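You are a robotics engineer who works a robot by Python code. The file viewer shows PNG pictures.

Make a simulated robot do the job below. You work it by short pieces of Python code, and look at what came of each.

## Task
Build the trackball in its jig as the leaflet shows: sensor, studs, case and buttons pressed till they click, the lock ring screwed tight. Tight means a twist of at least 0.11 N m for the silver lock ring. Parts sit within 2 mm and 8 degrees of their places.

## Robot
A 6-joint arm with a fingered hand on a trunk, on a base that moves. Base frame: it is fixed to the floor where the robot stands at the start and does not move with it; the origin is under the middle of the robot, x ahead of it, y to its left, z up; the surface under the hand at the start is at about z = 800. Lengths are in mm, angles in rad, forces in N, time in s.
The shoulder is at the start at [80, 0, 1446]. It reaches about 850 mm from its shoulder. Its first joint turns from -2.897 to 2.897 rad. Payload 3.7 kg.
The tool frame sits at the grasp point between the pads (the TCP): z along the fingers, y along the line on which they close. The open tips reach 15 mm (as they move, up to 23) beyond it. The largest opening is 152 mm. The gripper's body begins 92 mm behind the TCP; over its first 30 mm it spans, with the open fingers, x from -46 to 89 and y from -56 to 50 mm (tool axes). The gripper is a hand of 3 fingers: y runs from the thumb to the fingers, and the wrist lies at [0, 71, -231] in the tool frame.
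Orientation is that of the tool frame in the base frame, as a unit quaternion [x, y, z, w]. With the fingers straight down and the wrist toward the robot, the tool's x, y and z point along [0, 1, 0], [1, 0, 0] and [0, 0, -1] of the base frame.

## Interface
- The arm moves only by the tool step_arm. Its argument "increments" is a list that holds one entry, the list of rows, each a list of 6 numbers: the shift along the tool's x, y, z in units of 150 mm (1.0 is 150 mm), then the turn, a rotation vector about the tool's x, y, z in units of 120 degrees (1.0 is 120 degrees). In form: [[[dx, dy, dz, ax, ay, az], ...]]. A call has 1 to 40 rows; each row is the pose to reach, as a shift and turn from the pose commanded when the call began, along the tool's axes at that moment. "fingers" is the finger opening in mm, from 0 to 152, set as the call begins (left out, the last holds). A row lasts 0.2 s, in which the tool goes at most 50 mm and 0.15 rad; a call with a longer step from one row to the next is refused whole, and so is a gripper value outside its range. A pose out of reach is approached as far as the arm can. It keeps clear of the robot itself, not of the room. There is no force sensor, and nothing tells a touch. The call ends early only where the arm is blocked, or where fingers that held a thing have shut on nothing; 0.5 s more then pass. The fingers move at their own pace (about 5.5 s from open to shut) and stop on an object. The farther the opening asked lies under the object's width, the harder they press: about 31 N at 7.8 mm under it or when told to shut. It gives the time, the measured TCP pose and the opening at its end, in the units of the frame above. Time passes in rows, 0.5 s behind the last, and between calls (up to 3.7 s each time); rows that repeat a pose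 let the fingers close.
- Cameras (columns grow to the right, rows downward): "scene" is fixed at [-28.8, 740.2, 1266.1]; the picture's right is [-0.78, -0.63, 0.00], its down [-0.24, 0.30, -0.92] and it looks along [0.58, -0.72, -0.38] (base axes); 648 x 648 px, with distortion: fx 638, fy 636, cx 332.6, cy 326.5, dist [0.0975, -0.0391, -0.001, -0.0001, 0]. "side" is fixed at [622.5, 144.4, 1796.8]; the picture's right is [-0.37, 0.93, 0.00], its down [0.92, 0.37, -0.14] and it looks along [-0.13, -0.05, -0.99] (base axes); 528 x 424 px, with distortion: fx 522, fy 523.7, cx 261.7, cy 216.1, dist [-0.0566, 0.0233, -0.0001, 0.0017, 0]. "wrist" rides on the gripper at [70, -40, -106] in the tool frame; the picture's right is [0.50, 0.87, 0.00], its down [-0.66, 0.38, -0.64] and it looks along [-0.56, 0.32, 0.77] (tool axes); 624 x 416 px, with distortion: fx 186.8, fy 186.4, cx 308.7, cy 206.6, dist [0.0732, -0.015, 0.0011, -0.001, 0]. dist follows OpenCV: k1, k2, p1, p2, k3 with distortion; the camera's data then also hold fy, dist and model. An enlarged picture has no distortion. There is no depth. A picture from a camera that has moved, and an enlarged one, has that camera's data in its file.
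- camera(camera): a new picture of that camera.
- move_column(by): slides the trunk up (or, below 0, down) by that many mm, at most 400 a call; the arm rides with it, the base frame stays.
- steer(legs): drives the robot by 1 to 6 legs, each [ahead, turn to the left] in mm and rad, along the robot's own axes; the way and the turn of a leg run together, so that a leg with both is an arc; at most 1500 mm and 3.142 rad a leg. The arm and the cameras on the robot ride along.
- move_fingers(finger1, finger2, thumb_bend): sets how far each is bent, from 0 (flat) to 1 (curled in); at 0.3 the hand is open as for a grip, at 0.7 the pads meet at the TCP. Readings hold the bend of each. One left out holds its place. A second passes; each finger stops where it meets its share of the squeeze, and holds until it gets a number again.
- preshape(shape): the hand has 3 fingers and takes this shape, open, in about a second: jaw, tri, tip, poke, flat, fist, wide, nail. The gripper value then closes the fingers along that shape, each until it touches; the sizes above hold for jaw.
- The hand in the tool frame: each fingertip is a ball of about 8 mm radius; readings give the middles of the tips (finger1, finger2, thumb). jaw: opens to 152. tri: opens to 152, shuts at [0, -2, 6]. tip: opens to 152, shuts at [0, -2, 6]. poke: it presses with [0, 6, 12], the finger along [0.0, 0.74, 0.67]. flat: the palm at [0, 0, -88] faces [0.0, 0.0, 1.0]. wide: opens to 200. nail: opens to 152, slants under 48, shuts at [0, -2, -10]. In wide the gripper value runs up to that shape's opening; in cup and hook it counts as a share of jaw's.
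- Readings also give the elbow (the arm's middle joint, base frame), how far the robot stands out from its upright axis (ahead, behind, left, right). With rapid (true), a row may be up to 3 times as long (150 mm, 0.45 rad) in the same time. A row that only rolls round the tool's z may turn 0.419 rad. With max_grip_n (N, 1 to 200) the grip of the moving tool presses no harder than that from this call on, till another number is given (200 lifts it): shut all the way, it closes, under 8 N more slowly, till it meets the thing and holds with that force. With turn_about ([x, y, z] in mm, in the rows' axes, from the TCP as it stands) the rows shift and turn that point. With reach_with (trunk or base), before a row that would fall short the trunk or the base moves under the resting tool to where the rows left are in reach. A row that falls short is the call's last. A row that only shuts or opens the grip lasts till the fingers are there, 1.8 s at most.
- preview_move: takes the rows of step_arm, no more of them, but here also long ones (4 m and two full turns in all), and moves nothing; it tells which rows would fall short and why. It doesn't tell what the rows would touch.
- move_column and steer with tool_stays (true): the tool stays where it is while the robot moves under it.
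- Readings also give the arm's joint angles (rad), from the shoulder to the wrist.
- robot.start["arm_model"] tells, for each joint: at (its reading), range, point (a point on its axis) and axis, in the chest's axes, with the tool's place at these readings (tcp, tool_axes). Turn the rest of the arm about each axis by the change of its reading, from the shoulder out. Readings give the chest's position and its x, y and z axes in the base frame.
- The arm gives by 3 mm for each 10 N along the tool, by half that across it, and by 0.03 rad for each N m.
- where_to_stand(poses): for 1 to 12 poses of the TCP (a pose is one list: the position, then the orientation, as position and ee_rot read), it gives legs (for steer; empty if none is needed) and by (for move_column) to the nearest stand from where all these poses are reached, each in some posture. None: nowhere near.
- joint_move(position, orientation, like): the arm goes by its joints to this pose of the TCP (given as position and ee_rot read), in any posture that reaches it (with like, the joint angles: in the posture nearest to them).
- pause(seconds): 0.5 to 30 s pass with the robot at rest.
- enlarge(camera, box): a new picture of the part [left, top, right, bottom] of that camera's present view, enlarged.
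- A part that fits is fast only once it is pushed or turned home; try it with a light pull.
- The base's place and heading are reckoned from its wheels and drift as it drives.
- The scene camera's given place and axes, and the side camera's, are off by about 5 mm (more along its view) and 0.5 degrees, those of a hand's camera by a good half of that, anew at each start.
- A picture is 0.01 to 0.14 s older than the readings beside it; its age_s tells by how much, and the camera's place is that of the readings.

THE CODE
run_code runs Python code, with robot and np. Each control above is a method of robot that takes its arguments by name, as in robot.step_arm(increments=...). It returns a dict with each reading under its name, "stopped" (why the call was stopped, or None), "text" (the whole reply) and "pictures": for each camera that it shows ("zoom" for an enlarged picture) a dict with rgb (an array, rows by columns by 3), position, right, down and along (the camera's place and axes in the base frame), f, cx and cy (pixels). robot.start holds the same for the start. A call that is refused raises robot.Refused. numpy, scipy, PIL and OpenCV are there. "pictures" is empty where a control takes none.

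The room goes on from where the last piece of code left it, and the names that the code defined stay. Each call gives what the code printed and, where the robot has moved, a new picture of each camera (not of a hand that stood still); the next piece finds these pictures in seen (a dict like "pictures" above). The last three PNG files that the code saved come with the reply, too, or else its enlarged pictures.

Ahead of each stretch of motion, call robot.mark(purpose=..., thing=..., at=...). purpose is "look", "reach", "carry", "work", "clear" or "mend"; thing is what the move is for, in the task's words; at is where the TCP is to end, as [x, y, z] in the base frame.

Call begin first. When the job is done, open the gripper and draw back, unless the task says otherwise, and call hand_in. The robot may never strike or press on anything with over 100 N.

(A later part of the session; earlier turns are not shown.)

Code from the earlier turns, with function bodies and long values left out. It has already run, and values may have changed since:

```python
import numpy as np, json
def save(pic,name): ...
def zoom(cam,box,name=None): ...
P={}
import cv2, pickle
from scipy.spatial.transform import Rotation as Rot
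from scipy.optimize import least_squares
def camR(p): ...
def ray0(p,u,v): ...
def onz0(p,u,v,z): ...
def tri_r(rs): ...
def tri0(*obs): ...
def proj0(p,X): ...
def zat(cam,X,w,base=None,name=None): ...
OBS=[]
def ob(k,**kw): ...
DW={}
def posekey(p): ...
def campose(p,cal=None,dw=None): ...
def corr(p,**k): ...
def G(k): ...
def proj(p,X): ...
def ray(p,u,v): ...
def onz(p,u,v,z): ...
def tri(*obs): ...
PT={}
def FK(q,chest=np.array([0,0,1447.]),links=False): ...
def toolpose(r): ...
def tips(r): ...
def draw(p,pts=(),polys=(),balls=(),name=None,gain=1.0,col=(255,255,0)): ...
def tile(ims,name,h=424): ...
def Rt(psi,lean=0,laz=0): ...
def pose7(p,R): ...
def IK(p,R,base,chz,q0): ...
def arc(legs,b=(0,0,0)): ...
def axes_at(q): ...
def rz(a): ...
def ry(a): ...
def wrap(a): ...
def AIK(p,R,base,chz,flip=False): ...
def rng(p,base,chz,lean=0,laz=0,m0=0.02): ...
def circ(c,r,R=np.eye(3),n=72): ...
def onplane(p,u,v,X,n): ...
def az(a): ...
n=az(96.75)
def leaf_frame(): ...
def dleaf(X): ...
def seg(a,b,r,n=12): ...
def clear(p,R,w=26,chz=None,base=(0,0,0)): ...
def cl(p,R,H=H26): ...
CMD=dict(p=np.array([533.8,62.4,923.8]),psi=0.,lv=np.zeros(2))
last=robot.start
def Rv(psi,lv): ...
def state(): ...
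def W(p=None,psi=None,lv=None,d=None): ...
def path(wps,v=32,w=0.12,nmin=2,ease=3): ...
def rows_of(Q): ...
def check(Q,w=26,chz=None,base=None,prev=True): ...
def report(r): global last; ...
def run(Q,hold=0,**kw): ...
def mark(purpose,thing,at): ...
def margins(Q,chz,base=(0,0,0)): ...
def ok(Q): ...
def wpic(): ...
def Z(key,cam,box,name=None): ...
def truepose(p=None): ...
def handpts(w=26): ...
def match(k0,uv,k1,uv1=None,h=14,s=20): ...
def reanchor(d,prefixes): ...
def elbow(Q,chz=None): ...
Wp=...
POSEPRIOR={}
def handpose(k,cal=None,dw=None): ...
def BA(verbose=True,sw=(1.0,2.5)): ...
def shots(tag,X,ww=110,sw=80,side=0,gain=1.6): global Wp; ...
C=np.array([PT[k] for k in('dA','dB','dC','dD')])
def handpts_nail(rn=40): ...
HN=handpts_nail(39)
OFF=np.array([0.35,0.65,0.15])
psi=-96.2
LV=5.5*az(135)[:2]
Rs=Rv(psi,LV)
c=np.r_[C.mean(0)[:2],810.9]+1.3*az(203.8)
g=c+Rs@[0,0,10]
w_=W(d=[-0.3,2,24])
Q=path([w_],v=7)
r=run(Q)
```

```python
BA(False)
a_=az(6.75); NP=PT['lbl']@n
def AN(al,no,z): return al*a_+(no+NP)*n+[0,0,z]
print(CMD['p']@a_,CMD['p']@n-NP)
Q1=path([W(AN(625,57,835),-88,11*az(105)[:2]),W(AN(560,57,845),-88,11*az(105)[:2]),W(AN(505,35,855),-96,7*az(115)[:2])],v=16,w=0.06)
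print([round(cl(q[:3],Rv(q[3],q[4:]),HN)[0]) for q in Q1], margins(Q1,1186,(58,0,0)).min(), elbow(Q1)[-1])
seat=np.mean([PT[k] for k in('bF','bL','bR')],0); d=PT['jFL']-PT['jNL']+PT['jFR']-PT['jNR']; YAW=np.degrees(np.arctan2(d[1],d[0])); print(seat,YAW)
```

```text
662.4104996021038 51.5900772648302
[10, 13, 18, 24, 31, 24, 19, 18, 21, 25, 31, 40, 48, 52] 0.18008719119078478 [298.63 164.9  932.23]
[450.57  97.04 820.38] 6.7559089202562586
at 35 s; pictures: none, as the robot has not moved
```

```python
Q1=path([W(AN(625,57,835),-88,11*az(105)[:2]),W(AN(560,57,850),-90,11*az(105)[:2]),W(AN(505,35,870),-98,7*az(115)[:2])],v=16,w=0.06)
print(min(cl(q[:3],Rv(q[3],q[4:]),HN)[0] for q in Q1))
assert ok(Q1); r=run(Q1); assert not r['stopped']
r=robot.move_column(by=280,tool_stays=True); report(r); assert r['width']>9
psi=-96.2-(23.8-YAW); LV=5.5*az(135-(23.8-YAW))[:2]; Rs=Rv(psi,LV)
cs_=np.r_[seat[:2],814.8+8.8+14]-2.6*az(YAW); hov=cs_+Rs@[0,0,10]
Q=path([W([462,215,875],-108,LV),W([449,110,858],psi,LV),W(hov+OFF,psi,LV)],v=22,w=0.06); print(margins(Q,r['chest position'][2],(58,0,0)).min())
assert ok(Q); r=run(Q,hold=1)
shots(12,cs_-[0,0,10],gain=2,sw=60,ww=130)
```

```text
10.478653025045597
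t 38.1 stopped None pos [464.5 359.5 867.1] meas-cmd [-1.46 -0.1  -2.9 ] rot err deg [ 0.15 -0.17 -0.03] w 11.3 chest [59.3, 0.3, 1186.4] base [57.6, 0.3, -0.001]
   tips [[12.8, 7.2, -9.2], [-10.1, 4.8, -10.5], [0.4, -15.2, -9.6]] bend [0.72, 0.74, 0.58] q [-0.805, 0.644, 0.0, 1.754, 0.302, -1.852, 2.656]
t 43.0 stopped None pos [464.7 359.7 868.4] meas-cmd [-1.26  0.1  -1.6 ] rot err deg [ 0.04 -0.05 -0.04] w 11.3 chest [59.6, 0.3, 1464.6] base [57.6, 0.3, -0.001]
   tips [[12.8, 7.2, -9.2], [-10.1, 4.8, -10.5], [0.4, -15.2, -9.6]] bend [0.72, 0.74, 0.58] q [-0.805, 0.456, 0.0, 0.983, 0.363, -0.935, 2.347]
0.44453998537946177
t 46.9 stopped None pos [448.9  96.  824.6] meas-cmd [ 0.11 -0.54 -3.2 ] rot err deg [ 0.05 -0.3   0.03] w 11.3 chest [59.6, 0.2, 1464.6] base [57.6, 0.3, -0.001]
   tips [[12.8, 7.2, -9.2], [-10.1, 4.8, -10.5], [0.4, -15.2, -9.6]] bend [0.72, 0.74, 0.58] q [-0.188, -0.054, 0.0, 1.517, 0.546, -1.084, 1.969]
cam-pose minus cmd [ 0.72 -0.05 -2.05]
at 47 s; pictures: scene, wrist, side, a.png, b.png
```

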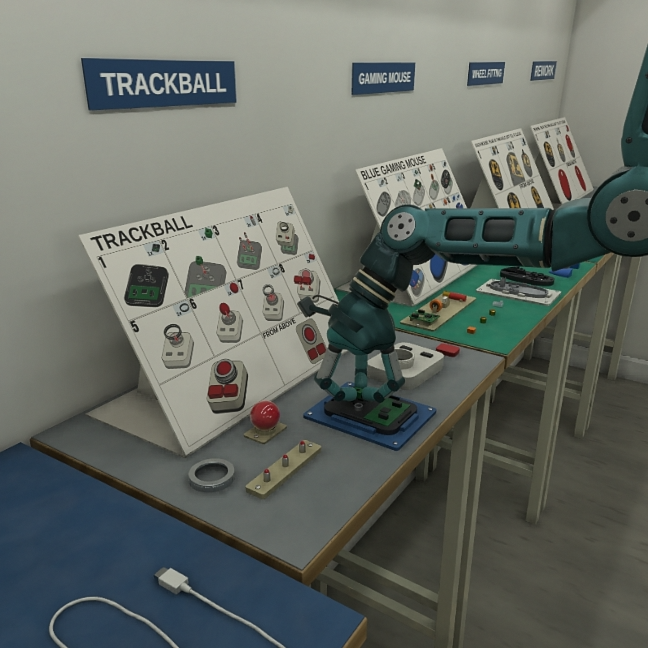

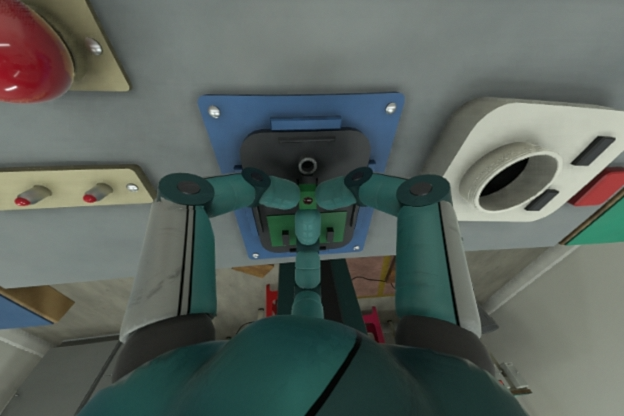

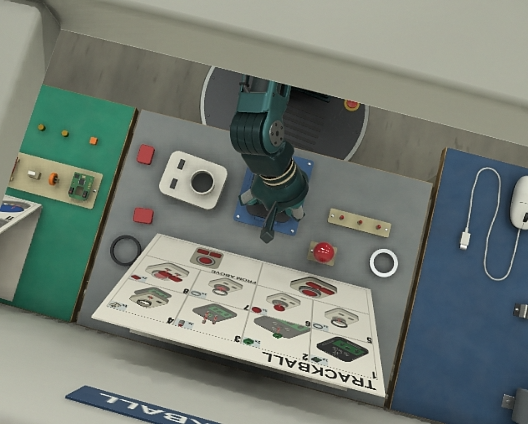

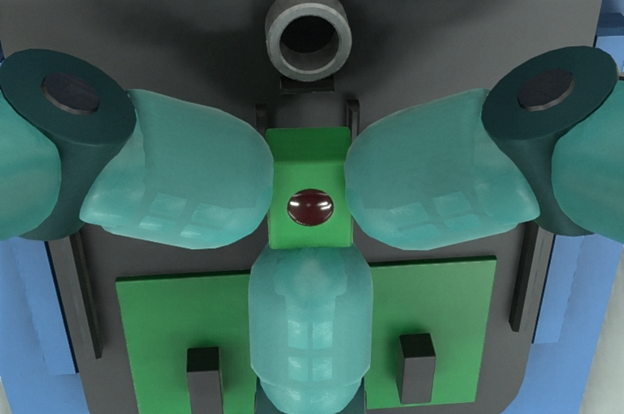

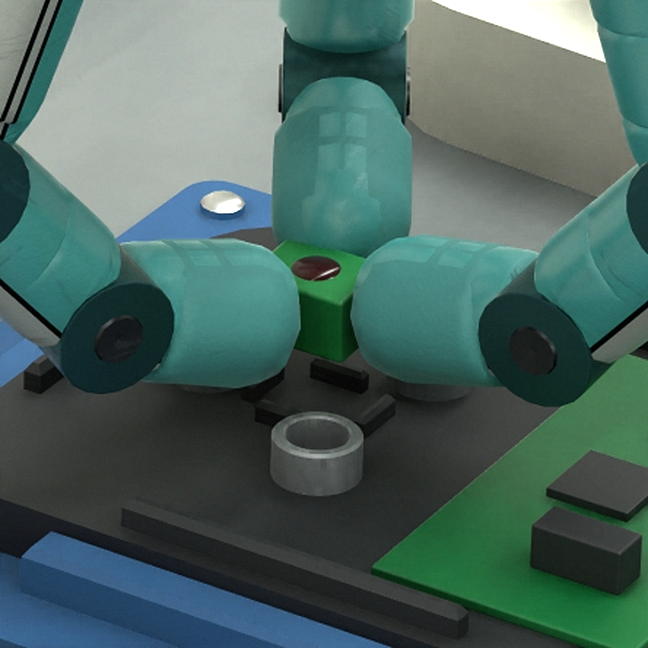

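```python
from scipy import ndimage as ndi
def screw_uv(k,n_):
    p=P[k]; u,v=proj(p,PT[n_])[0]; im=p['rgb'].astype(float); E=proj(p,circ(PT[n_],2.8)); rad=np.abs(E-[u,v]).max(); A=cv2.contourArea(E.astype(np.float32))
    blue=(im[...,2]-im[...,0])/(im[...,2]+im[...,0]+8); yy,xx=np.mgrid[:im.shape[0],:im.shape[1]]
    green=(im[...,1]-im[...,0])/(im[...,1]+im[...,0]+8)
    m=(ndi.gaussian_filter(blue,0.7)<0.22)&(green<0.16)&(np.hypot(xx-u,yy-v)<rad*2.2); lab,nl=ndi.label(ndi.binary_fill_holes(m))
    best=None
    for i in range(1,nl+1):
        a=(lab==i).sum(); cy,cx=ndi.center_of_mass(lab==i)
        if 0.6*A<a<1.6*A and np.hypot(cx-u,cy-v)<1.3*rad: best=(cx,cy,a/A)
    return best
def locate(tag,names=('jFL','jFR','jNL','jNR'),prior=True):
    W_=P[f'w{tag}_f']; found=[]
    for n_ in names:
        u,v=proj(W_,PT[n_])[0]
        if not(5<u<619 and 5<v<411): continue
        k=f'w{tag}_{n_}'; P[k]=zat('wrist',PT[n_],104,W_); b=screw_uv(k,n_)
        if b: OBS.append((k,n_,b[0],b[1],1.8)); found.append((n_,np.round(np.array(b[:2])-proj(k,PT[n_])[0],1),round(b[2],2)))
    if prior: POSEPRIOR[f'w{tag}_f']=[(np.array(last['position']),1.2)]
    print(found)
locate(12)
for k,n_ in (('sc_jig','jFL'),('sc_jig','jNL'),('si1_jig','jFL'),('w0_jig','jFL'),('w1_jig','jFL')): print(k,n_,screw_uv(k,n_),[o[2:4] for o in OBS if o[:2]==(k,n_)])
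P['w12_z']=zat('wrist',cs_+[0,0,-12],84,Wp); P['sc12_z']=zat('scene',cs_+[0,0,-12],36)
draw('w12_z',name='a.png',gain=1.8); draw('sc12_z',name='b.png',gain=2.2); Z('w12_st','wrist',[0,150,150,250],'c.png');
```

```text
[('jFL', array([  8.3, -11.8]), np.float64(1.36)), ('jFR', array([ 12.1, -12.2]), np.float64(1.36)), ('jNL', array([ 6. , -5.6]), np.float64(1.43)), ('jNR', array([ 7.3, -4.1]), np.float64(1.44))]
sc_jig jFL (np.float64(44.6865671641791), np.float64(315.74626865671644), np.float64(1.4845365480336938)) [(44, 317)]
sc_jig jNL (np.float64(439.47736625514403), np.float64(453.4074074074074), np.float64(1.4202294350020495)) [(440, 455)]
si1_jig jFL (np.float64(342.81218274111677), np.float64(385.24365482233503), np.float64(1.5549056234981786)) [(343, 385)]
w0_jig jFL (np.float64(565.9800918836141), np.float64(15.911179173047474), np.float64(1.4860263704394516)) [(566, 16)]
w1_jig jFL (np.float64(218.04819277108433), np.float64(93.0160642570281), np.float64(1.4355573124418017)) [(218, 93)]
at 47 s; pictures: a.png, b.png, c.png
```

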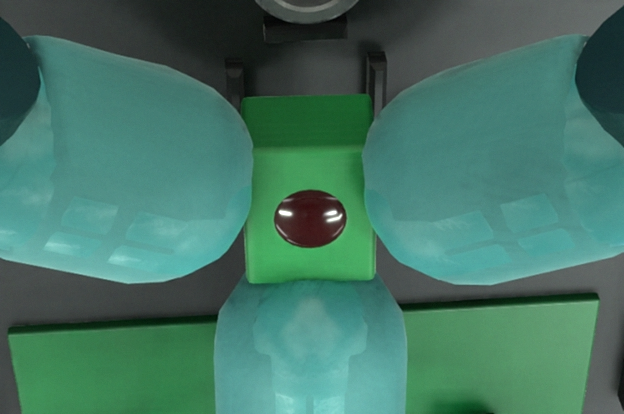

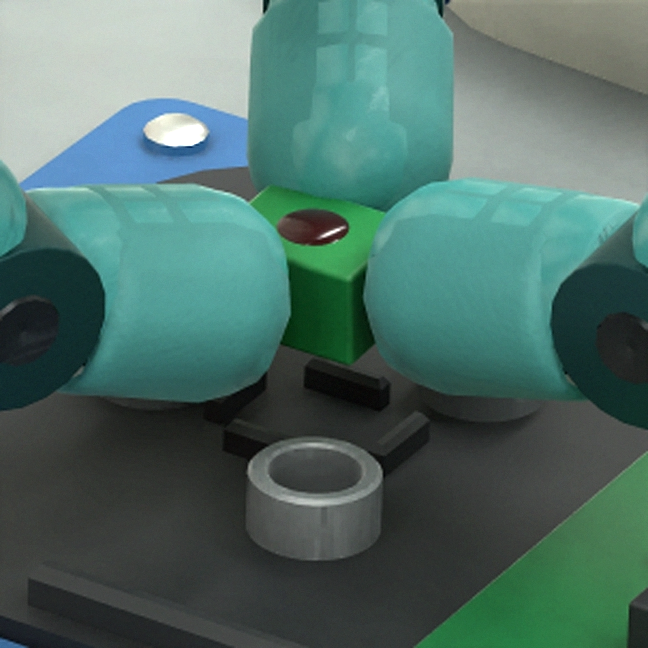

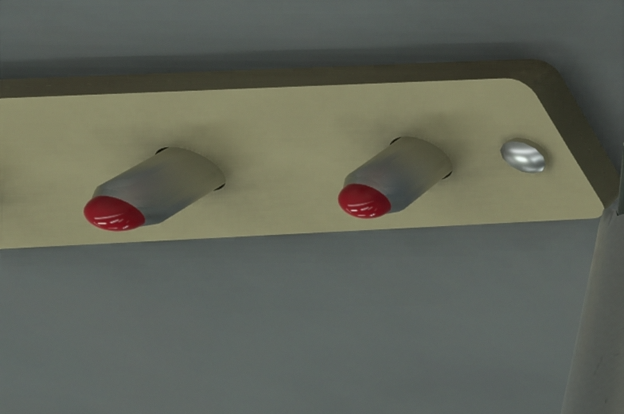

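```python
ob('w12_s',bF=(309,43)); ob('w12_st',s2=(115,211,2),s1=(364,199,2),r1=(523,156,2))
ob('w12_z',pL=(8,334,2),pR=(598,299,2)); ob('sc12_s',pL=(372,567,2)); ob('si1_jig',pL=(344,206,2),pR=(195,168,2)); ob('w0_seat',pR=(86,391,2))
BA(); hp,hR=handpose('w12_f'); print('off',CMD['p']-hp,np.degrees(Rot.from_matrix(hR@Rs.T).as_rotvec()))
def fitpose(obs,x0,prior=None):
    rs=[(ray(k,u,v),np.array(m,float)) for k,m,u,v in obs]
    def f(x):
        R=Rot.from_rotvec(np.radians([x[4],x[5],0])).as_matrix()@rz(np.radians(x[3]))
        r=np.concatenate([np.cross(x[:3]+R@m-o,d) for (o,d),m in rs])
        return r if prior is None else np.r_[r,(x-x0)*prior]
    s=least_squares(f,np.array(x0,float)); print('res',np.linalg.norm(s.fun[:3*len(rs)].reshape(-1,3),axis=1)); return s.x
a,b,h=7.15,5.8,8.9
X=fitpose([('w12_z',[a,b,0],243,98),('w12_z',[a,-b,0],371,94),('w12_z',[-a,b,h],248,284),('w12_z',[-a,-b,h],375,280),('w12_z',[0,0,h+.15],310,219),('w12_z',[a,0,h],309,146),
 ('sc12_z',[a,-b,h],270,186),('sc12_z',[-a,b,h],350,283),('sc12_z',[-a,b,0],352,364),('sc12_z',[0,0,h+.15],313,228)],[450,97,826,6.7,0,0])
seat=np.mean([PT[k] for k in('bF','bL','bR')],0); print('sensor bottom centre',X,'seat',seat)
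rib=[tri(('w0_seat',*u),('si1_seat',v[0]-1052,v[1]))[0] for u,v in (((233,218),(1309,156)),((301,196),(1343,241)),((338,272),(1275,283)),((283,299),(1237,214)))]
print(np.array(rib),np.mean(rib,0),PT['pL'])
print('floor',onplane('sc12_z',314,559,PT['bL']+5.7*az(126.7),az(126.7)))
```

```text
scene [  0.76  -0.12  -3.07   0.43  -5.34 -15.89] +- [1.41 1.21 1.43 1.34 1.61 1.38]
side [-2.36 -1.8  -0.7   0.96  3.13  3.83] +- [2.5  2.41 1.7  2.41 2.56 1.59]
wrist [ 1.02  1.02 -0.39 -2.08 -1.72 -3.06] +- [0.36 0.39 0.51 1.61 1.69 1.68]
[ 493.4  132.3 1029.7] [ 0.28 -0.88 -0.63 -0.17 -0.32 -0.84]
[523.9 115.2 934.3] [-0.37  0.78  0.37  0.24 -1.72 -0.75]
[ 569.6  413.5 1020.2] [ 0.27  0.21  0.14 -0.27  0.6   0.86]
[ 570.9  414.1 1021.4] [ 0.52  0.3   0.36 -0.65  0.67 -0.11]
[686.4 431.1 909.5] [ 0.09 -0.1   0.36  0.1   0.03 -0.32]
[690.4 425.9 923.5] [ 0.24 -0.47  0.23  1.02  0.4  -0.26]
[691.  425.7 921.4] [-0.29  0.31  0.08 -0.17  0.1  -0.34]
[691.4 430.9 939.5] [-0.97 -0.67  0.62  0.46  0.23  1.19]
[692.7 437.7 946. ] [-0.07  0.58  0.67 -0.62  0.   -0.08]
[693.4 437.7 941.5] [-0.61 -0.26  0.88  0.15 -0.48 -0.09]
bF [468.17  98.74 820.27] [0.53 0.53 0.5 ]
big [('si_case', 'btN', 0.63), ('w0_case', 'plF', 0.67), ('w0_case', 'btN', 0.81), ('si_studs', 'ball', 0.66), ('si_sens', 'ltl', 1.38), ('sc_t0', 'h0f1', 0.51), ('w0_t1', 'h0f2', 0.81), ('sc1_hand', 'h1f1', 0.51), ('sc1_hand', 'h1f2', 0.57), ('sc3_s', 'h3f2', 1.19), ('sc4_s', 'h4th', 0.73), ('si1_jig', 'pL', 0.66)]
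off [ 0.16 -0.46  1.93] [-0.03 -0.23 -0.  ]
res [0.09 0.18 0.29 0.22 0.24 0.25 0.48 0.3  0.2  0.18]
sensor bottom centre [450.83  97.2  826.59   8.3   -4.89   1.53] seat [450.87  96.65 820.26]
[[441.8   95.44 814.09]
 [450.92 103.81 816.38]
 [459.3   97.59 816.35]
 [452.73  89.69 816.7 ]] [451.19  96.63 815.88] [418.97 126.77 815.95]
floor [436.87 115.05 814.53]
at 47 s; pictures: none, as the robot has not moved
```

```python
def fitori(groups,x0):
    rs=[[(ray(k,u,v),np.array(m,float)) for k,m,u,v in g_] for g_ in groups]
    def f(x):
        R=Rot.from_rotvec(np.radians([x[1],x[2],0])).as_matrix()@rz(np.radians(x[0]))
        return np.concatenate([np.cross(x[3+3*i:6+3*i]+R@m-o,d) for i,g_ in enumerate(rs) for (o,d),m in g_]+[0.02*(x[3:]-np.tile(x0[:3],len(rs)))])
    s=least_squares(f,np.r_[x0[3:],np.tile(x0[:3],len(rs))]); return s.x,np.abs(s.fun).max()
gw=[('w12_z',[a,b,0],243,98),('w12_z',[a,-b,0],371,94),('w12_z',[-a,b,h],248,284),('w12_z',[-a,-b,h],375,280),('w12_z',[0,0,h+.15],310,219),('w12_z',[a,0,h],309,146)]
gs=[('sc12_z',[a,-b,h],270,186),('sc12_z',[-a,b,h],350,283),('sc12_z',[-a,b,0],352,364),('sc12_z',[0,0,h+.15],313,228)]
print(fitori([gw],X),fitori([gs],X),fitori([gw,gs],X),sep='\n')
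g9=[('w9_s',[a,b,0],247,100),('w9_s',[a,-b,0],345,97),('w9_s',[-a,b,h],254,241),('w9_s',[-a,-b,h],349,237),('w9_s',[0,0,h+.15],301,192),('w9_s',[a,0,h],300.5,139.5)]
print(fitori([g9],np.array([621,393,802,23.8,0,0])))
def boxlines(x,a,b,h):
    R=Rot.from_rotvec(np.radians([x[4],x[5],0])).as_matrix()@rz(np.radians(x[3])); c=np.array([[a,b],[a,-b],[-a,-b],[-a,b],[a,b]])
    L=[np.c_[c,np.zeros(5)],np.c_[c,np.full(5,h)]]+[np.array([[*q,0],[*q,h]]) for q in c[:4]]
    return [l@R.T+x[:3] for l in L]
draw('w12_z',polys=boxlines(X,a,b,h)+boxlines(np.r_[seat[:2],814.6,YAW,0,0],a,b,0.01)[:1],name='a.png',gain=1.8); draw('sc12_z',polys=boxlines(X,a,b,h)+boxlines(np.r_[seat[:2],814.6,YAW,0,0],a,b,0.01)[:1],name='b.png',gain=2.6);
```

```text
(array([  7.45,  -3.81,   1.98, 452.11,  97.58, 828.64]), np.float64(0.11425524629849804))
(array([  9.83,  -3.7 ,   0.28, 453.01,  94.89, 824.76]), np.float64(0.24847946958072953))
(array([  8.46,  -4.79,   1.45, 452.2 ,  97.47, 828.68, 451.19,  96.94, 826.26]), np.float64(0.25158037238668385))
(array([ 23.89,  -1.25,   0.24, 621.3 , 393.36, 802.84]), np.float64(0.056003887981290745))
at 47 s; pictures: a.png, b.png
```

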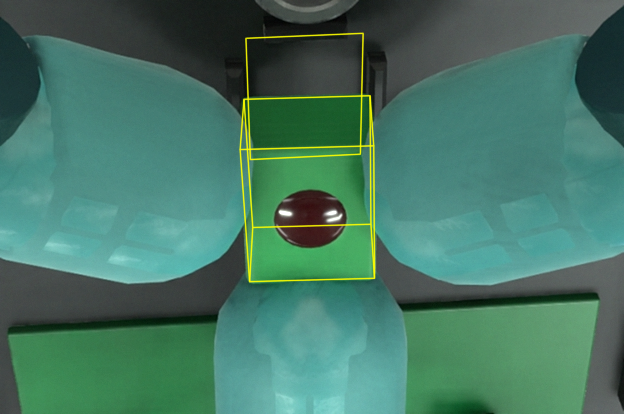

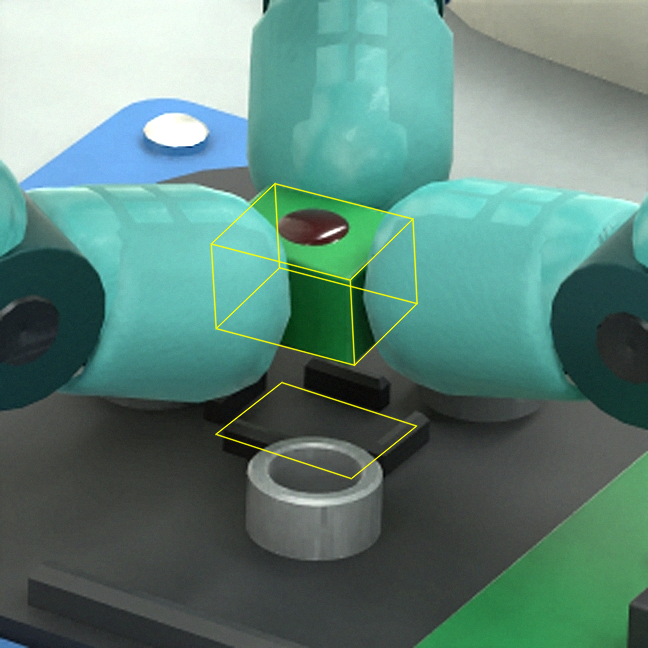

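```python
OFF=CMD['p']-hp
def about(Xp,Xnew,psi,lv,hp_=None):
    # command so that the held point Xp goes to Xnew with the new hand attitude
    hp_=CMD['p']-OFF if hp_ is None else hp_
    t=Rv(CMD['psi'],CMD['lv']).T@(np.array(Xp)-hp_); return W(np.array(Xnew)-Rv(psi,lv)@t+(CMD['p']-hp_),psi,lv)
psi=CMD['psi']-1.0; LV=CMD['lv']+[-1.0,-3.0]; Rs=Rv(psi,LV)
w1=about(X[:3],np.r_[seat[:2],819],psi,LV); w2=about(X[:3],np.r_[seat[:2],814.2],psi,LV)
Q=np.vstack([path([w1],v=4),[w1+(w2-w1)*t for t in (0.3,0.55,0.8,1)]]); mark('carry','sensor',w2[:3]-OFF); r=run(Q)
shots(13,np.r_[seat[:2],820],gain=2.3,sw=40,ww=90)
```

```text
t 49.0 stopped None pos [447.4  95.8 815. ] meas-cmd [-1.44 -0.27 -0.36] rot err deg [ 0.08 -0.38 -0.12] w 11.8 chest [59.3, 0.1, 1464.6] base [57.6, 0.3, -0.001]
   tips [[12.8, 7.2, -9.2], [-10.1, 4.8, -10.5], [0.4, -15.2, -9.6]] bend [0.72, 0.74, 0.58] q [-0.145, -0.061, 0.0, 1.468, 0.635, -1.03, 1.885]
cam-pose minus cmd [-0.04 -0.34 -0.98]
at 49 s; pictures: scene, wrist, side, a.png, b.png
```

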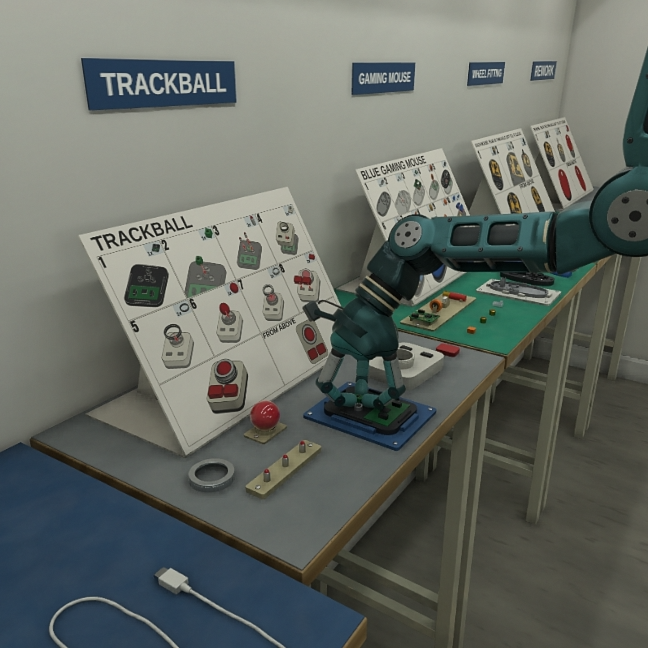

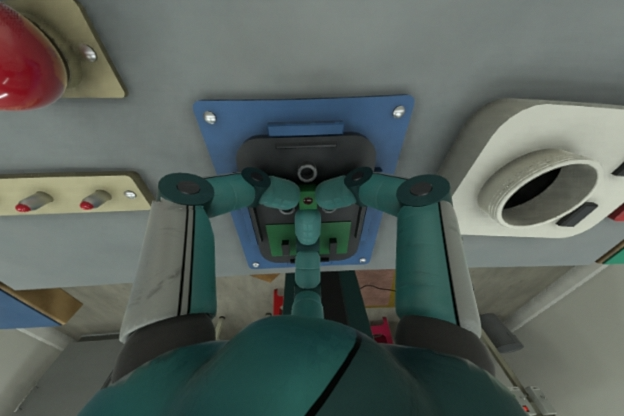

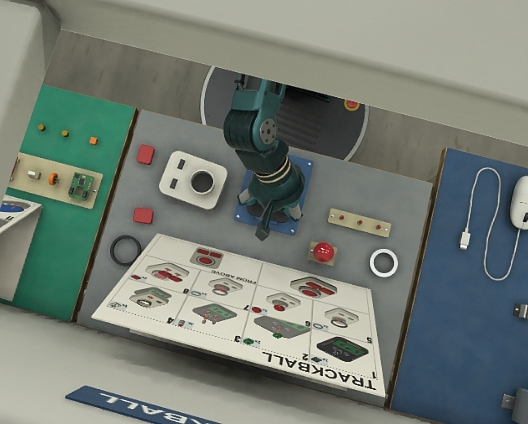

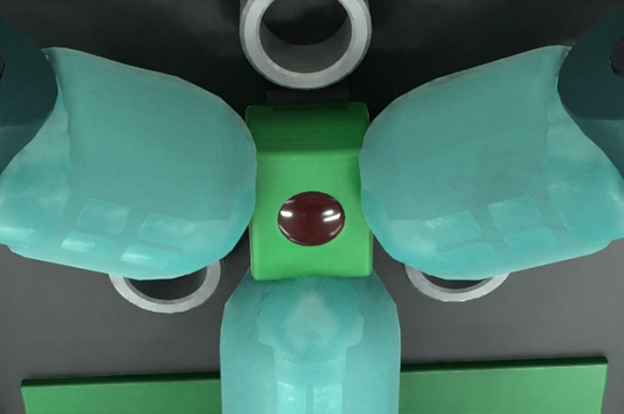

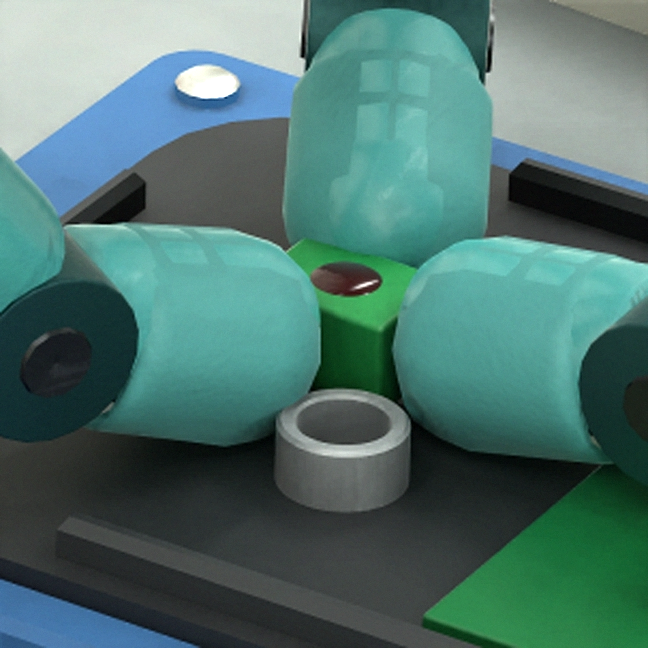

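```python
def loc1(tag,extra=()):
    # quick pose of one wrist view against the known landmarks
    n0=len(OBS); locate(tag)
    for e in extra: OBS.append(e if len(e)==5 else tuple(e)+(1.0,))
    obs=[o for o in OBS if posekey(P[o[0]])==posekey(P[f'w{tag}_f']) and o[1] in PT]; key=posekey(P[f'w{tag}_f'])
    D=[camR(P[o[0]]).T@ray0(P[o[0]],o[2],o[3])[1] for o in obs]
    def f(x):
        oo,R=campose(P[f'w{tag}_f'],dw={key:x})
        return np.r_[np.concatenate([np.cross((PT[o[1]]-oo)@R,d)/(0.12*o[4]) for o,d in zip(obs,D)]),x/np.array([1,1,1,2.5,2.5,2.5]),(handpose(f'w{tag}_f',dw={key:x})[0]-last['position']-[1,0,0.5])/1.2]
    DW[key]=least_squares(f,np.zeros(6),loss='soft_l1',f_scale=2).x
    global hp,hR; hp,hR=handpose(f'w{tag}_f'); print('hand',hp,'cmd-hand',CMD['p']-hp,'rot',np.degrees(Rot.from_matrix(hR@Rv(CMD['psi'],CMD['lv']).T).as_rotvec()))
loc1(13)
print('lens',tri(('w13_s',311,218),('sc13_s',346,280)),'seat',seat)
X=fitpose([('w13_s',[a,b,0],247,107),('w13_s',[a,-b,0],366,103),('w13_s',[-a,b,h],253,280),('w13_s',[-a,-b,h],372,275),('w13_s',[0,0,h+.15],311,218),
 ('sc13_s',[a,-b,h],306,238),('sc13_s',[-a,b,h],381,331),('sc13_s',[0,0,h+.15],346,280)],[450,97,816,6.7,0,0]); print(X)
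```

```text
[('jFL', array([11.5,  3.5]), np.float64(1.33)), ('jFR', array([6.4, 2.6]), np.float64(1.33)), ('jNL', array([ 6.7, -1.5]), np.float64(1.42)), ('jNR', array([ 4.8, -0.3]), np.float64(1.41))]
hand [449.04  96.59 814.75] cmd-hand [-0.2  -0.53  0.61] rot [ 0.05 -0.27 -0.13]
lens (array([451.29,  96.79, 824.97]), array([0.02, 0.02])) seat [450.87  96.65 820.26]
res [0.16 0.12 0.21 0.1  0.16 0.2  0.11 0.2 ]
[451.12  96.63 815.83   8.01  -1.88   1.42]
at 49 s; pictures: 158_zoom.png, 159_zoom.png, 160_zoom.png
```

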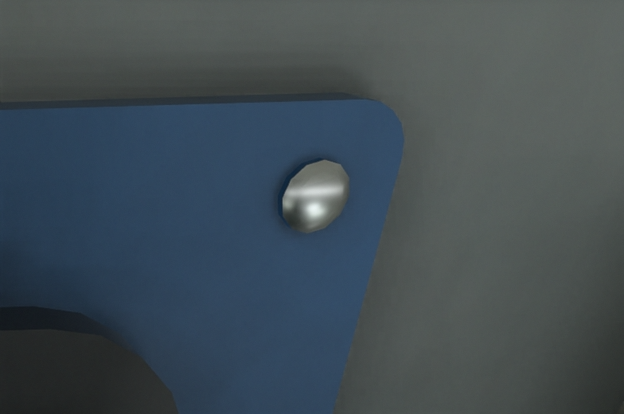

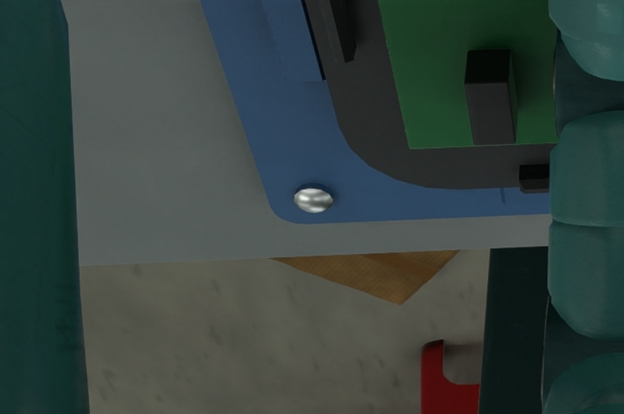

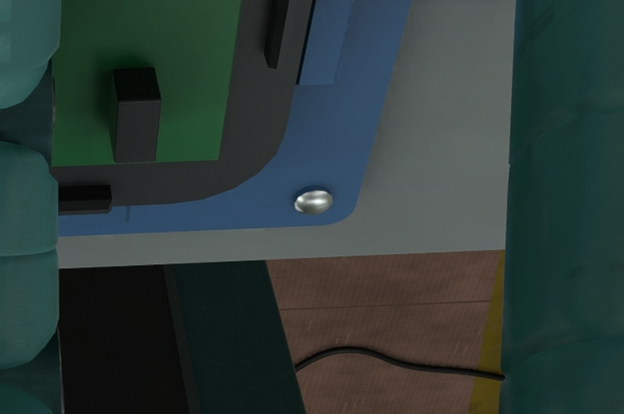

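```python
w_=W(d=[-0.15,0,-5]); mark('work','sensor',w_); r=run(path([w_],v=1.3,ease=1),hold=1,fingers=0,max_grip_n=7)
shots(14,np.r_[seat[:2],820],gain=2.3,sw=40,ww=90); loc1(14)
u1=match('w13_s',(311,218),'w14_s',h=30)[0]; u2=match('sc13_s',(346,280),'sc14_s',h=30,s=30)[0]; print(tri(('w14_s',*u1),('sc14_s',*u2)))
```

```text
t 50.5 stopped None pos [449.1  96.4 811.4] meas-cmd [0.41 0.33 1.04] rot err deg [ 0.17 -0.51 -0.23] w 13.3 chest [58.0, -0.5, 1463.5] base [57.6, 0.3, -0.001]
   tips [[12.9, 7.8, -8.7], [-8.8, 4.6, -10.8], [0.0, -15.5, -10.8]] bend [0.72, 0.74, 0.58] q [-0.145, -0.059, 0.0, 1.456, 0.642, -1.021, 1.876]
cam-pose minus cmd [ 0.76 -0.74  3.21]
[('jFL', array([17. ,  1.3]), np.float64(1.35)), ('jFR', array([18.1,  1.5]), np.float64(1.34)), ('jNL', array([10. , -0.3]), np.float64(1.43)), ('jNR', array([9.5, 0.5]), np.float64(1.42))]
hand [449.38  96.91 813.43] cmd-hand [-0.69 -0.85 -3.08] rot [ 0.31 -0.52 -0.16]
(array([451.66,  96.84, 824.89]), array([0.03, 0.03]))
at 50 s; pictures: scene, wrist, side, a.png, b.png
```

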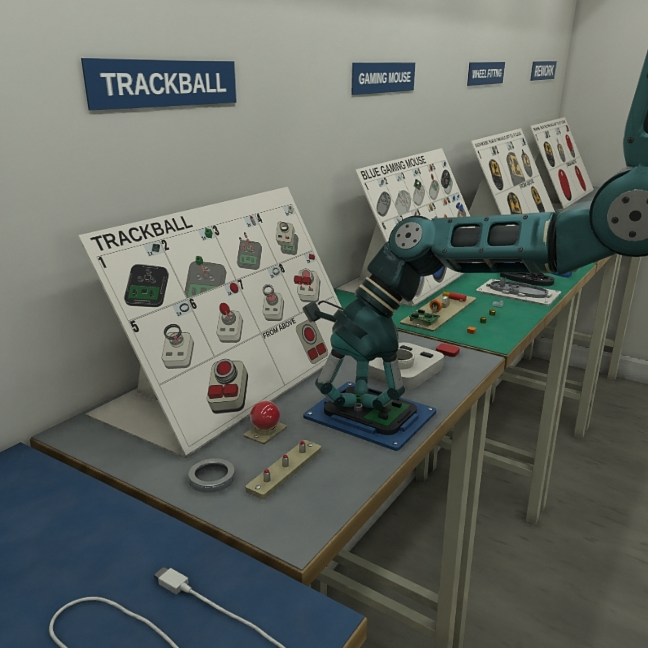

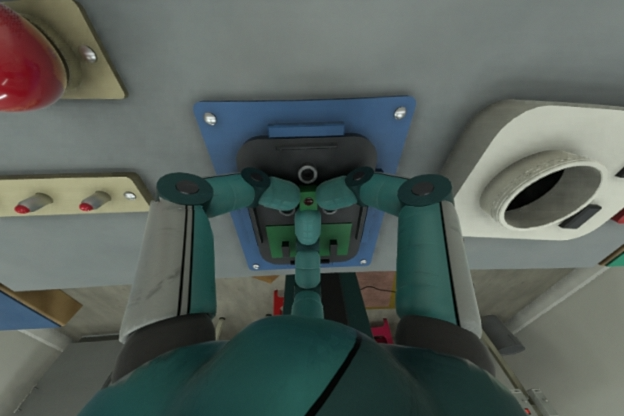

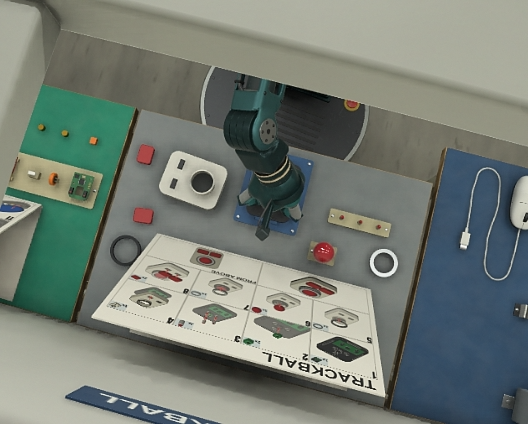

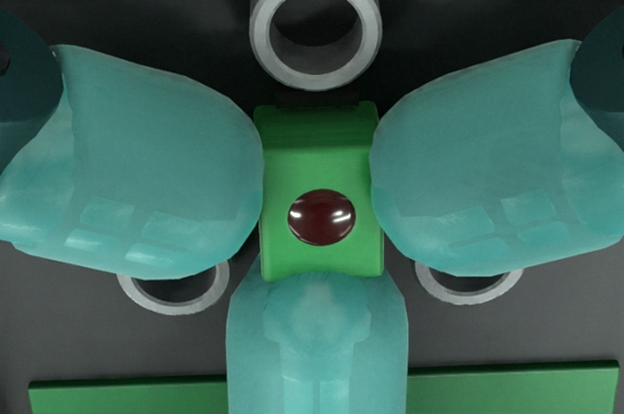

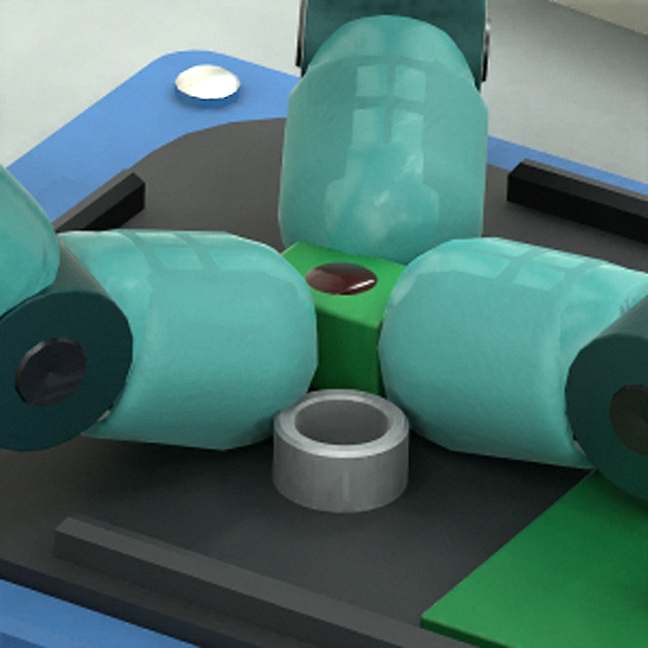

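```python
mark('work','sensor',np.r_[seat[:2],828])
s0=state(); top=W(np.r_[seat[:2],829]+[0,-0.5,1.5],-113.3,[0,0])
Q=np.array([s0+[0,0,z,0,0,0] for z in (2.5,4.5,5,5.5)]); Q=np.vstack([Q,[Q[-1]+(top-Q[-1])*t for t in (0.2,0.5,0.8,1)]])
r=run(Q,fingers=20,max_grip_n=20)
shots(15,np.r_[seat[:2],820],gain=2.3,sw=40,ww=90); loc1(15)
```

```text
t 52.6 stopped None pos [449.9  95.9 828.1] meas-cmd [-0.97 -0.25 -2.4 ] rot err deg [ 0.04 -0.36 -0.13] w 19.2 chest [59.8, -0.4, 1464.7] base [57.6, 0.3, -0.001]
   tips [[16.2, 8.6, -10.3], [-15.3, 9.5, -10.1], [0.0, -17.8, -9.7]] bend [0.71, 0.71, 0.57] q [-0.108, -0.028, 0.0, 1.487, 0.658, -1.152, 1.906]
cam-pose minus cmd [ 0.32 -1.5  -0.58]
[('jFL', array([14.9,  4.8]), np.float64(1.37)), ('jFR', array([23.6,  4.5]), np.float64(1.36)), ('jNL', array([9.8, 6. ]), np.float64(1.44)), ('jNR', array([12.5,  6.7]), np.float64(1.42))]
hand [451.09  96.59 828.66] cmd-hand [-0.22 -0.44  1.84] rot [ 0.16 -0.43 -0.15]
at 53 s; pictures: scene, wrist, side, a.png, b.png
```

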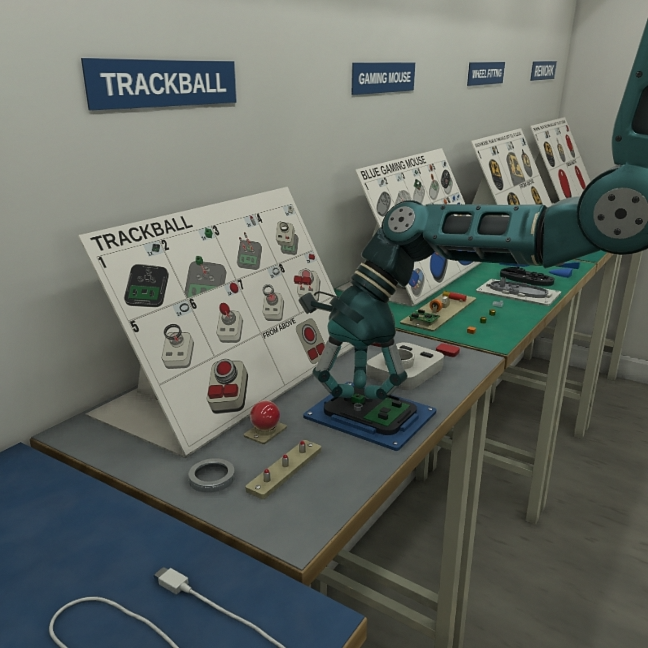

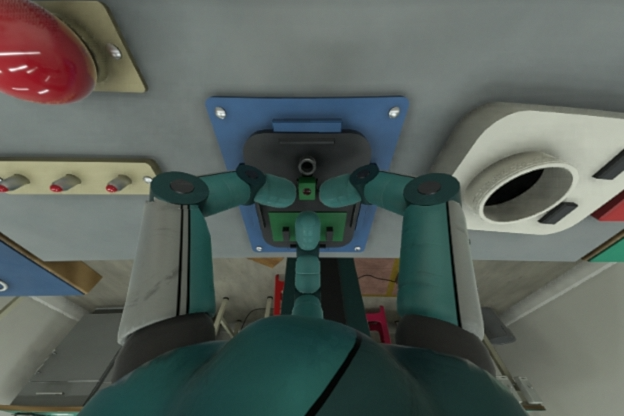

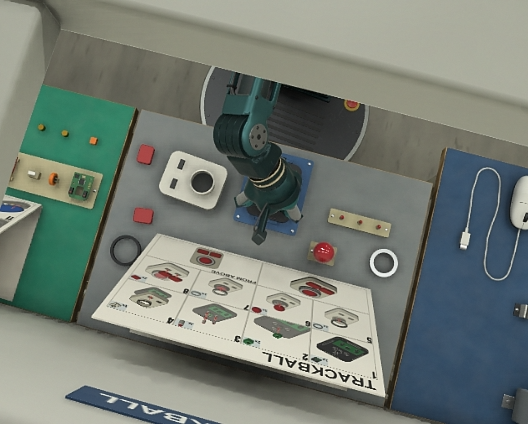

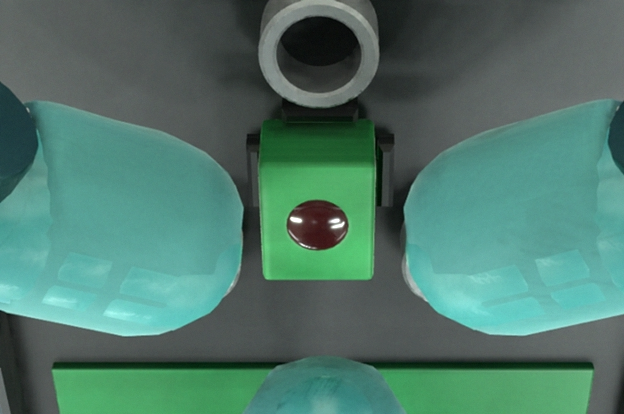

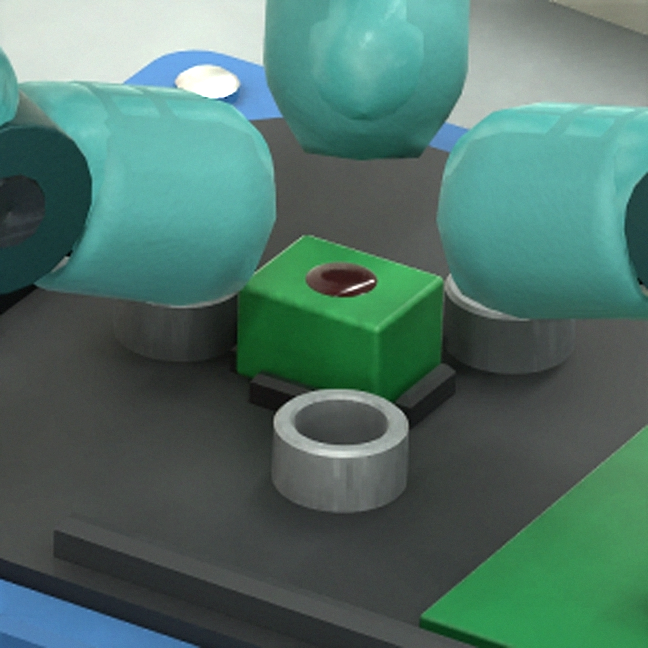

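```python
print(tri(('w15_s',318,225),('sc15_s',341,280)))
OFF=CMD['p']-hp
def zs(zl,xy=None):
    s=state()
    if xy is not None: s[:2]=np.array(xy[:2])+OFF[:2]
    return np.array([np.r_[s[:2],z+OFF[2],s[3:]] for z in zl])
mark('work','sensor',np.r_[seat[:2],821])
r=run(zs([828.2,827.6,827,826,824.5,823,821.5,820,818.5,817,816,815.5],seat),fingers=0,max_grip_n=20)
shots(16,np.r_[seat[:2],820],gain=2.3,sw=40,ww=90); loc1(16)
```

```text
(array([451.54,  97.08, 825.05]), array([0.07, 0.07]))
t 56.0 stopped None pos [451.4  94.8 819. ] meas-cmd [ 0.75 -1.41  1.66] rot err deg [-0.03 -0.7  -0.24] w 0.0 chest [58.7, -0.2, 1465.9] base [57.6, 0.3, -0.001]
   tips [[5.2, 3.0, -10.2], [-5.6, 4.3, -10.7], [-0.2, -7.0, -10.8]] bend [0.76, 0.76, 0.9] q [-0.108, -0.019, 0.0, 1.443, 0.668, -1.121, 1.878]
cam-pose minus cmd [ 1.75 -0.48  3.83]
[('jFL', array([-0.2, -6.7]), np.float64(1.38)), ('jFR', array([10.9, -5.3]), np.float64(1.37)), ('jNL', array([ 0.4, -0.1]), np.float64(1.47)), ('jNR', array([3.5, 0.8]), np.float64(1.43))]
hand [451.62  96.08 820.47] cmd-hand [-0.96  0.13 -3.12] rot [ 0.16 -0.76 -0.2 ]
at 56 s; pictures: scene, wrist, side, a.png, b.png
```

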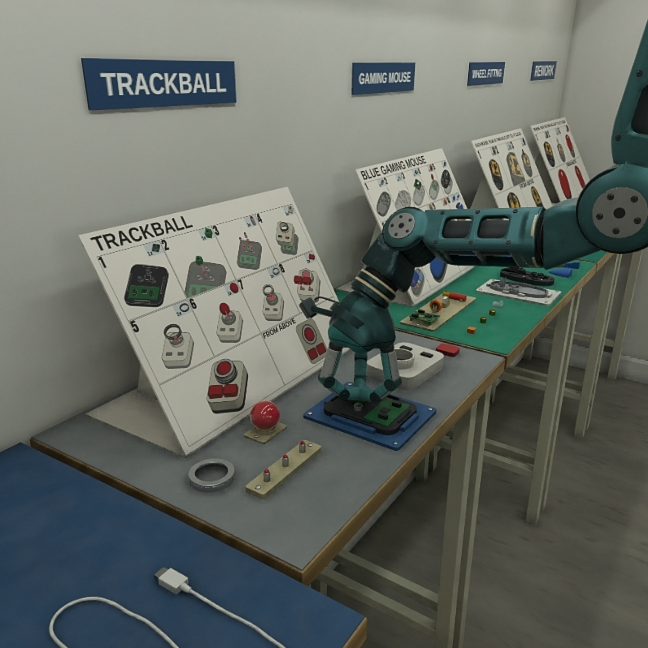

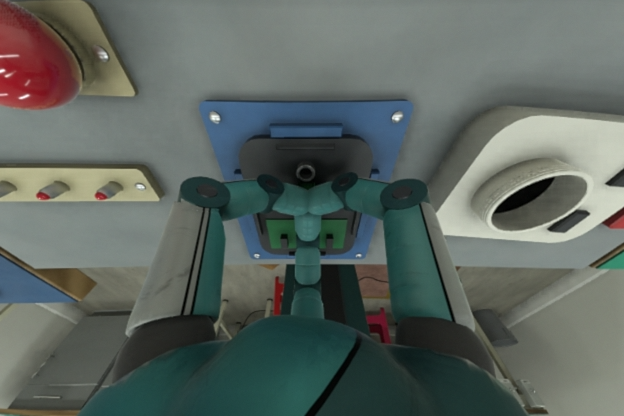

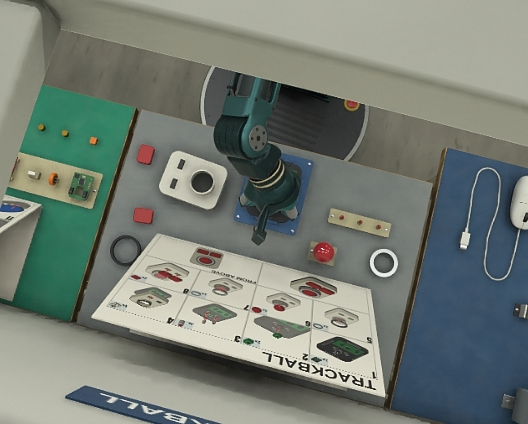

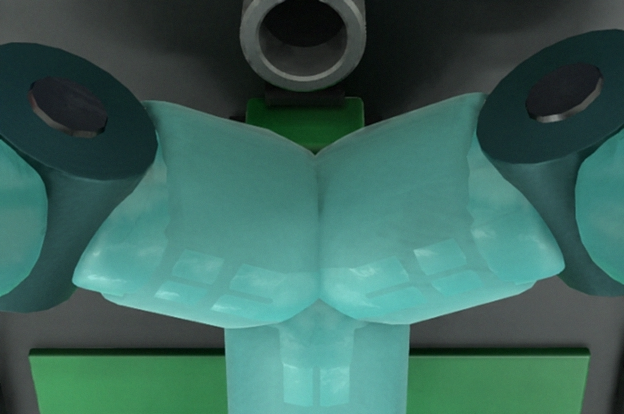

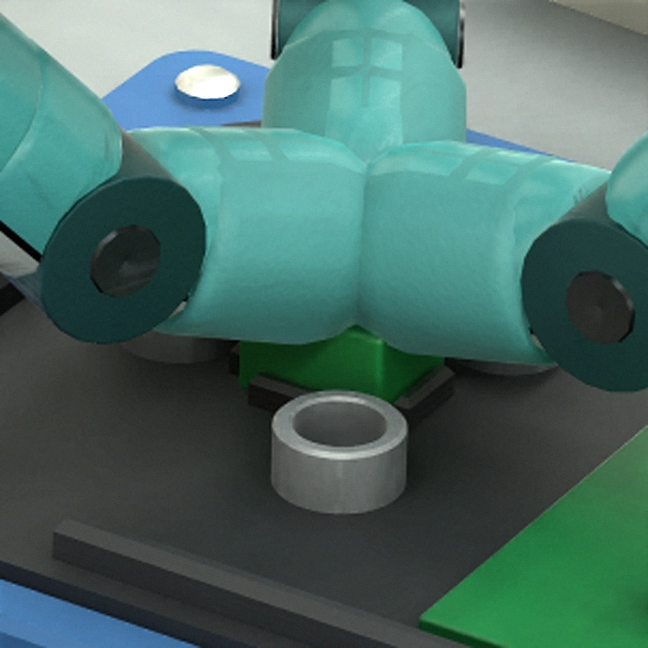

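```python
xy=seat-1.3*az(YAW)
Q=np.vstack([zs([820,823,823.5,823]),zs([821,818,815.5,814.2],xy)]); mark('work','sensor',np.r_[xy[:2],814]); r=run(Q,fingers=21)
r=run(zs([814.2]),fingers=0,max_grip_n=2)
shots(17,np.r_[seat[:2],820],gain=2.3,sw=40,ww=90)
```

```text
t 57.8 stopped None pos [448.6  95.5 813.1] meas-cmd [-0.76 -0.55 -2.94] rot err deg [ 0.18 -0.27 -0.02] w 19.7 chest [61.0, 0.5, 1464.6] base [57.6, 0.3, -0.001]
   tips [[16.0, 9.4, -10.2], [-16.2, 9.0, -9.4], [-0.5, -19.1, -10.6]] bend [0.71, 0.71, 0.56] q [-0.11, -0.021, 0.0, 1.422, 0.674, -1.107, 1.868]
t 59.0 stopped None pos [447.8  95.3 814.9] meas-cmd [-1.56 -0.75 -1.14] rot err deg [ 0.13 -0.5  -0.13] w 11.7 chest [60.5, 0.4, 1464.6] base [57.6, 0.3, -0.001]
   tips [[14.0, 8.3, -9.6], [-9.7, 5.8, -9.2], [-0.2, -14.8, -10.1]] bend [0.72, 0.74, 0.59] q [-0.11, -0.021, 0.0, 1.426, 0.674, -1.108, 1.869]
cam-pose minus cmd [-0.85 -0.36 -2.  ]
at 59 s; pictures: scene, wrist, side, a.png, b.png
```

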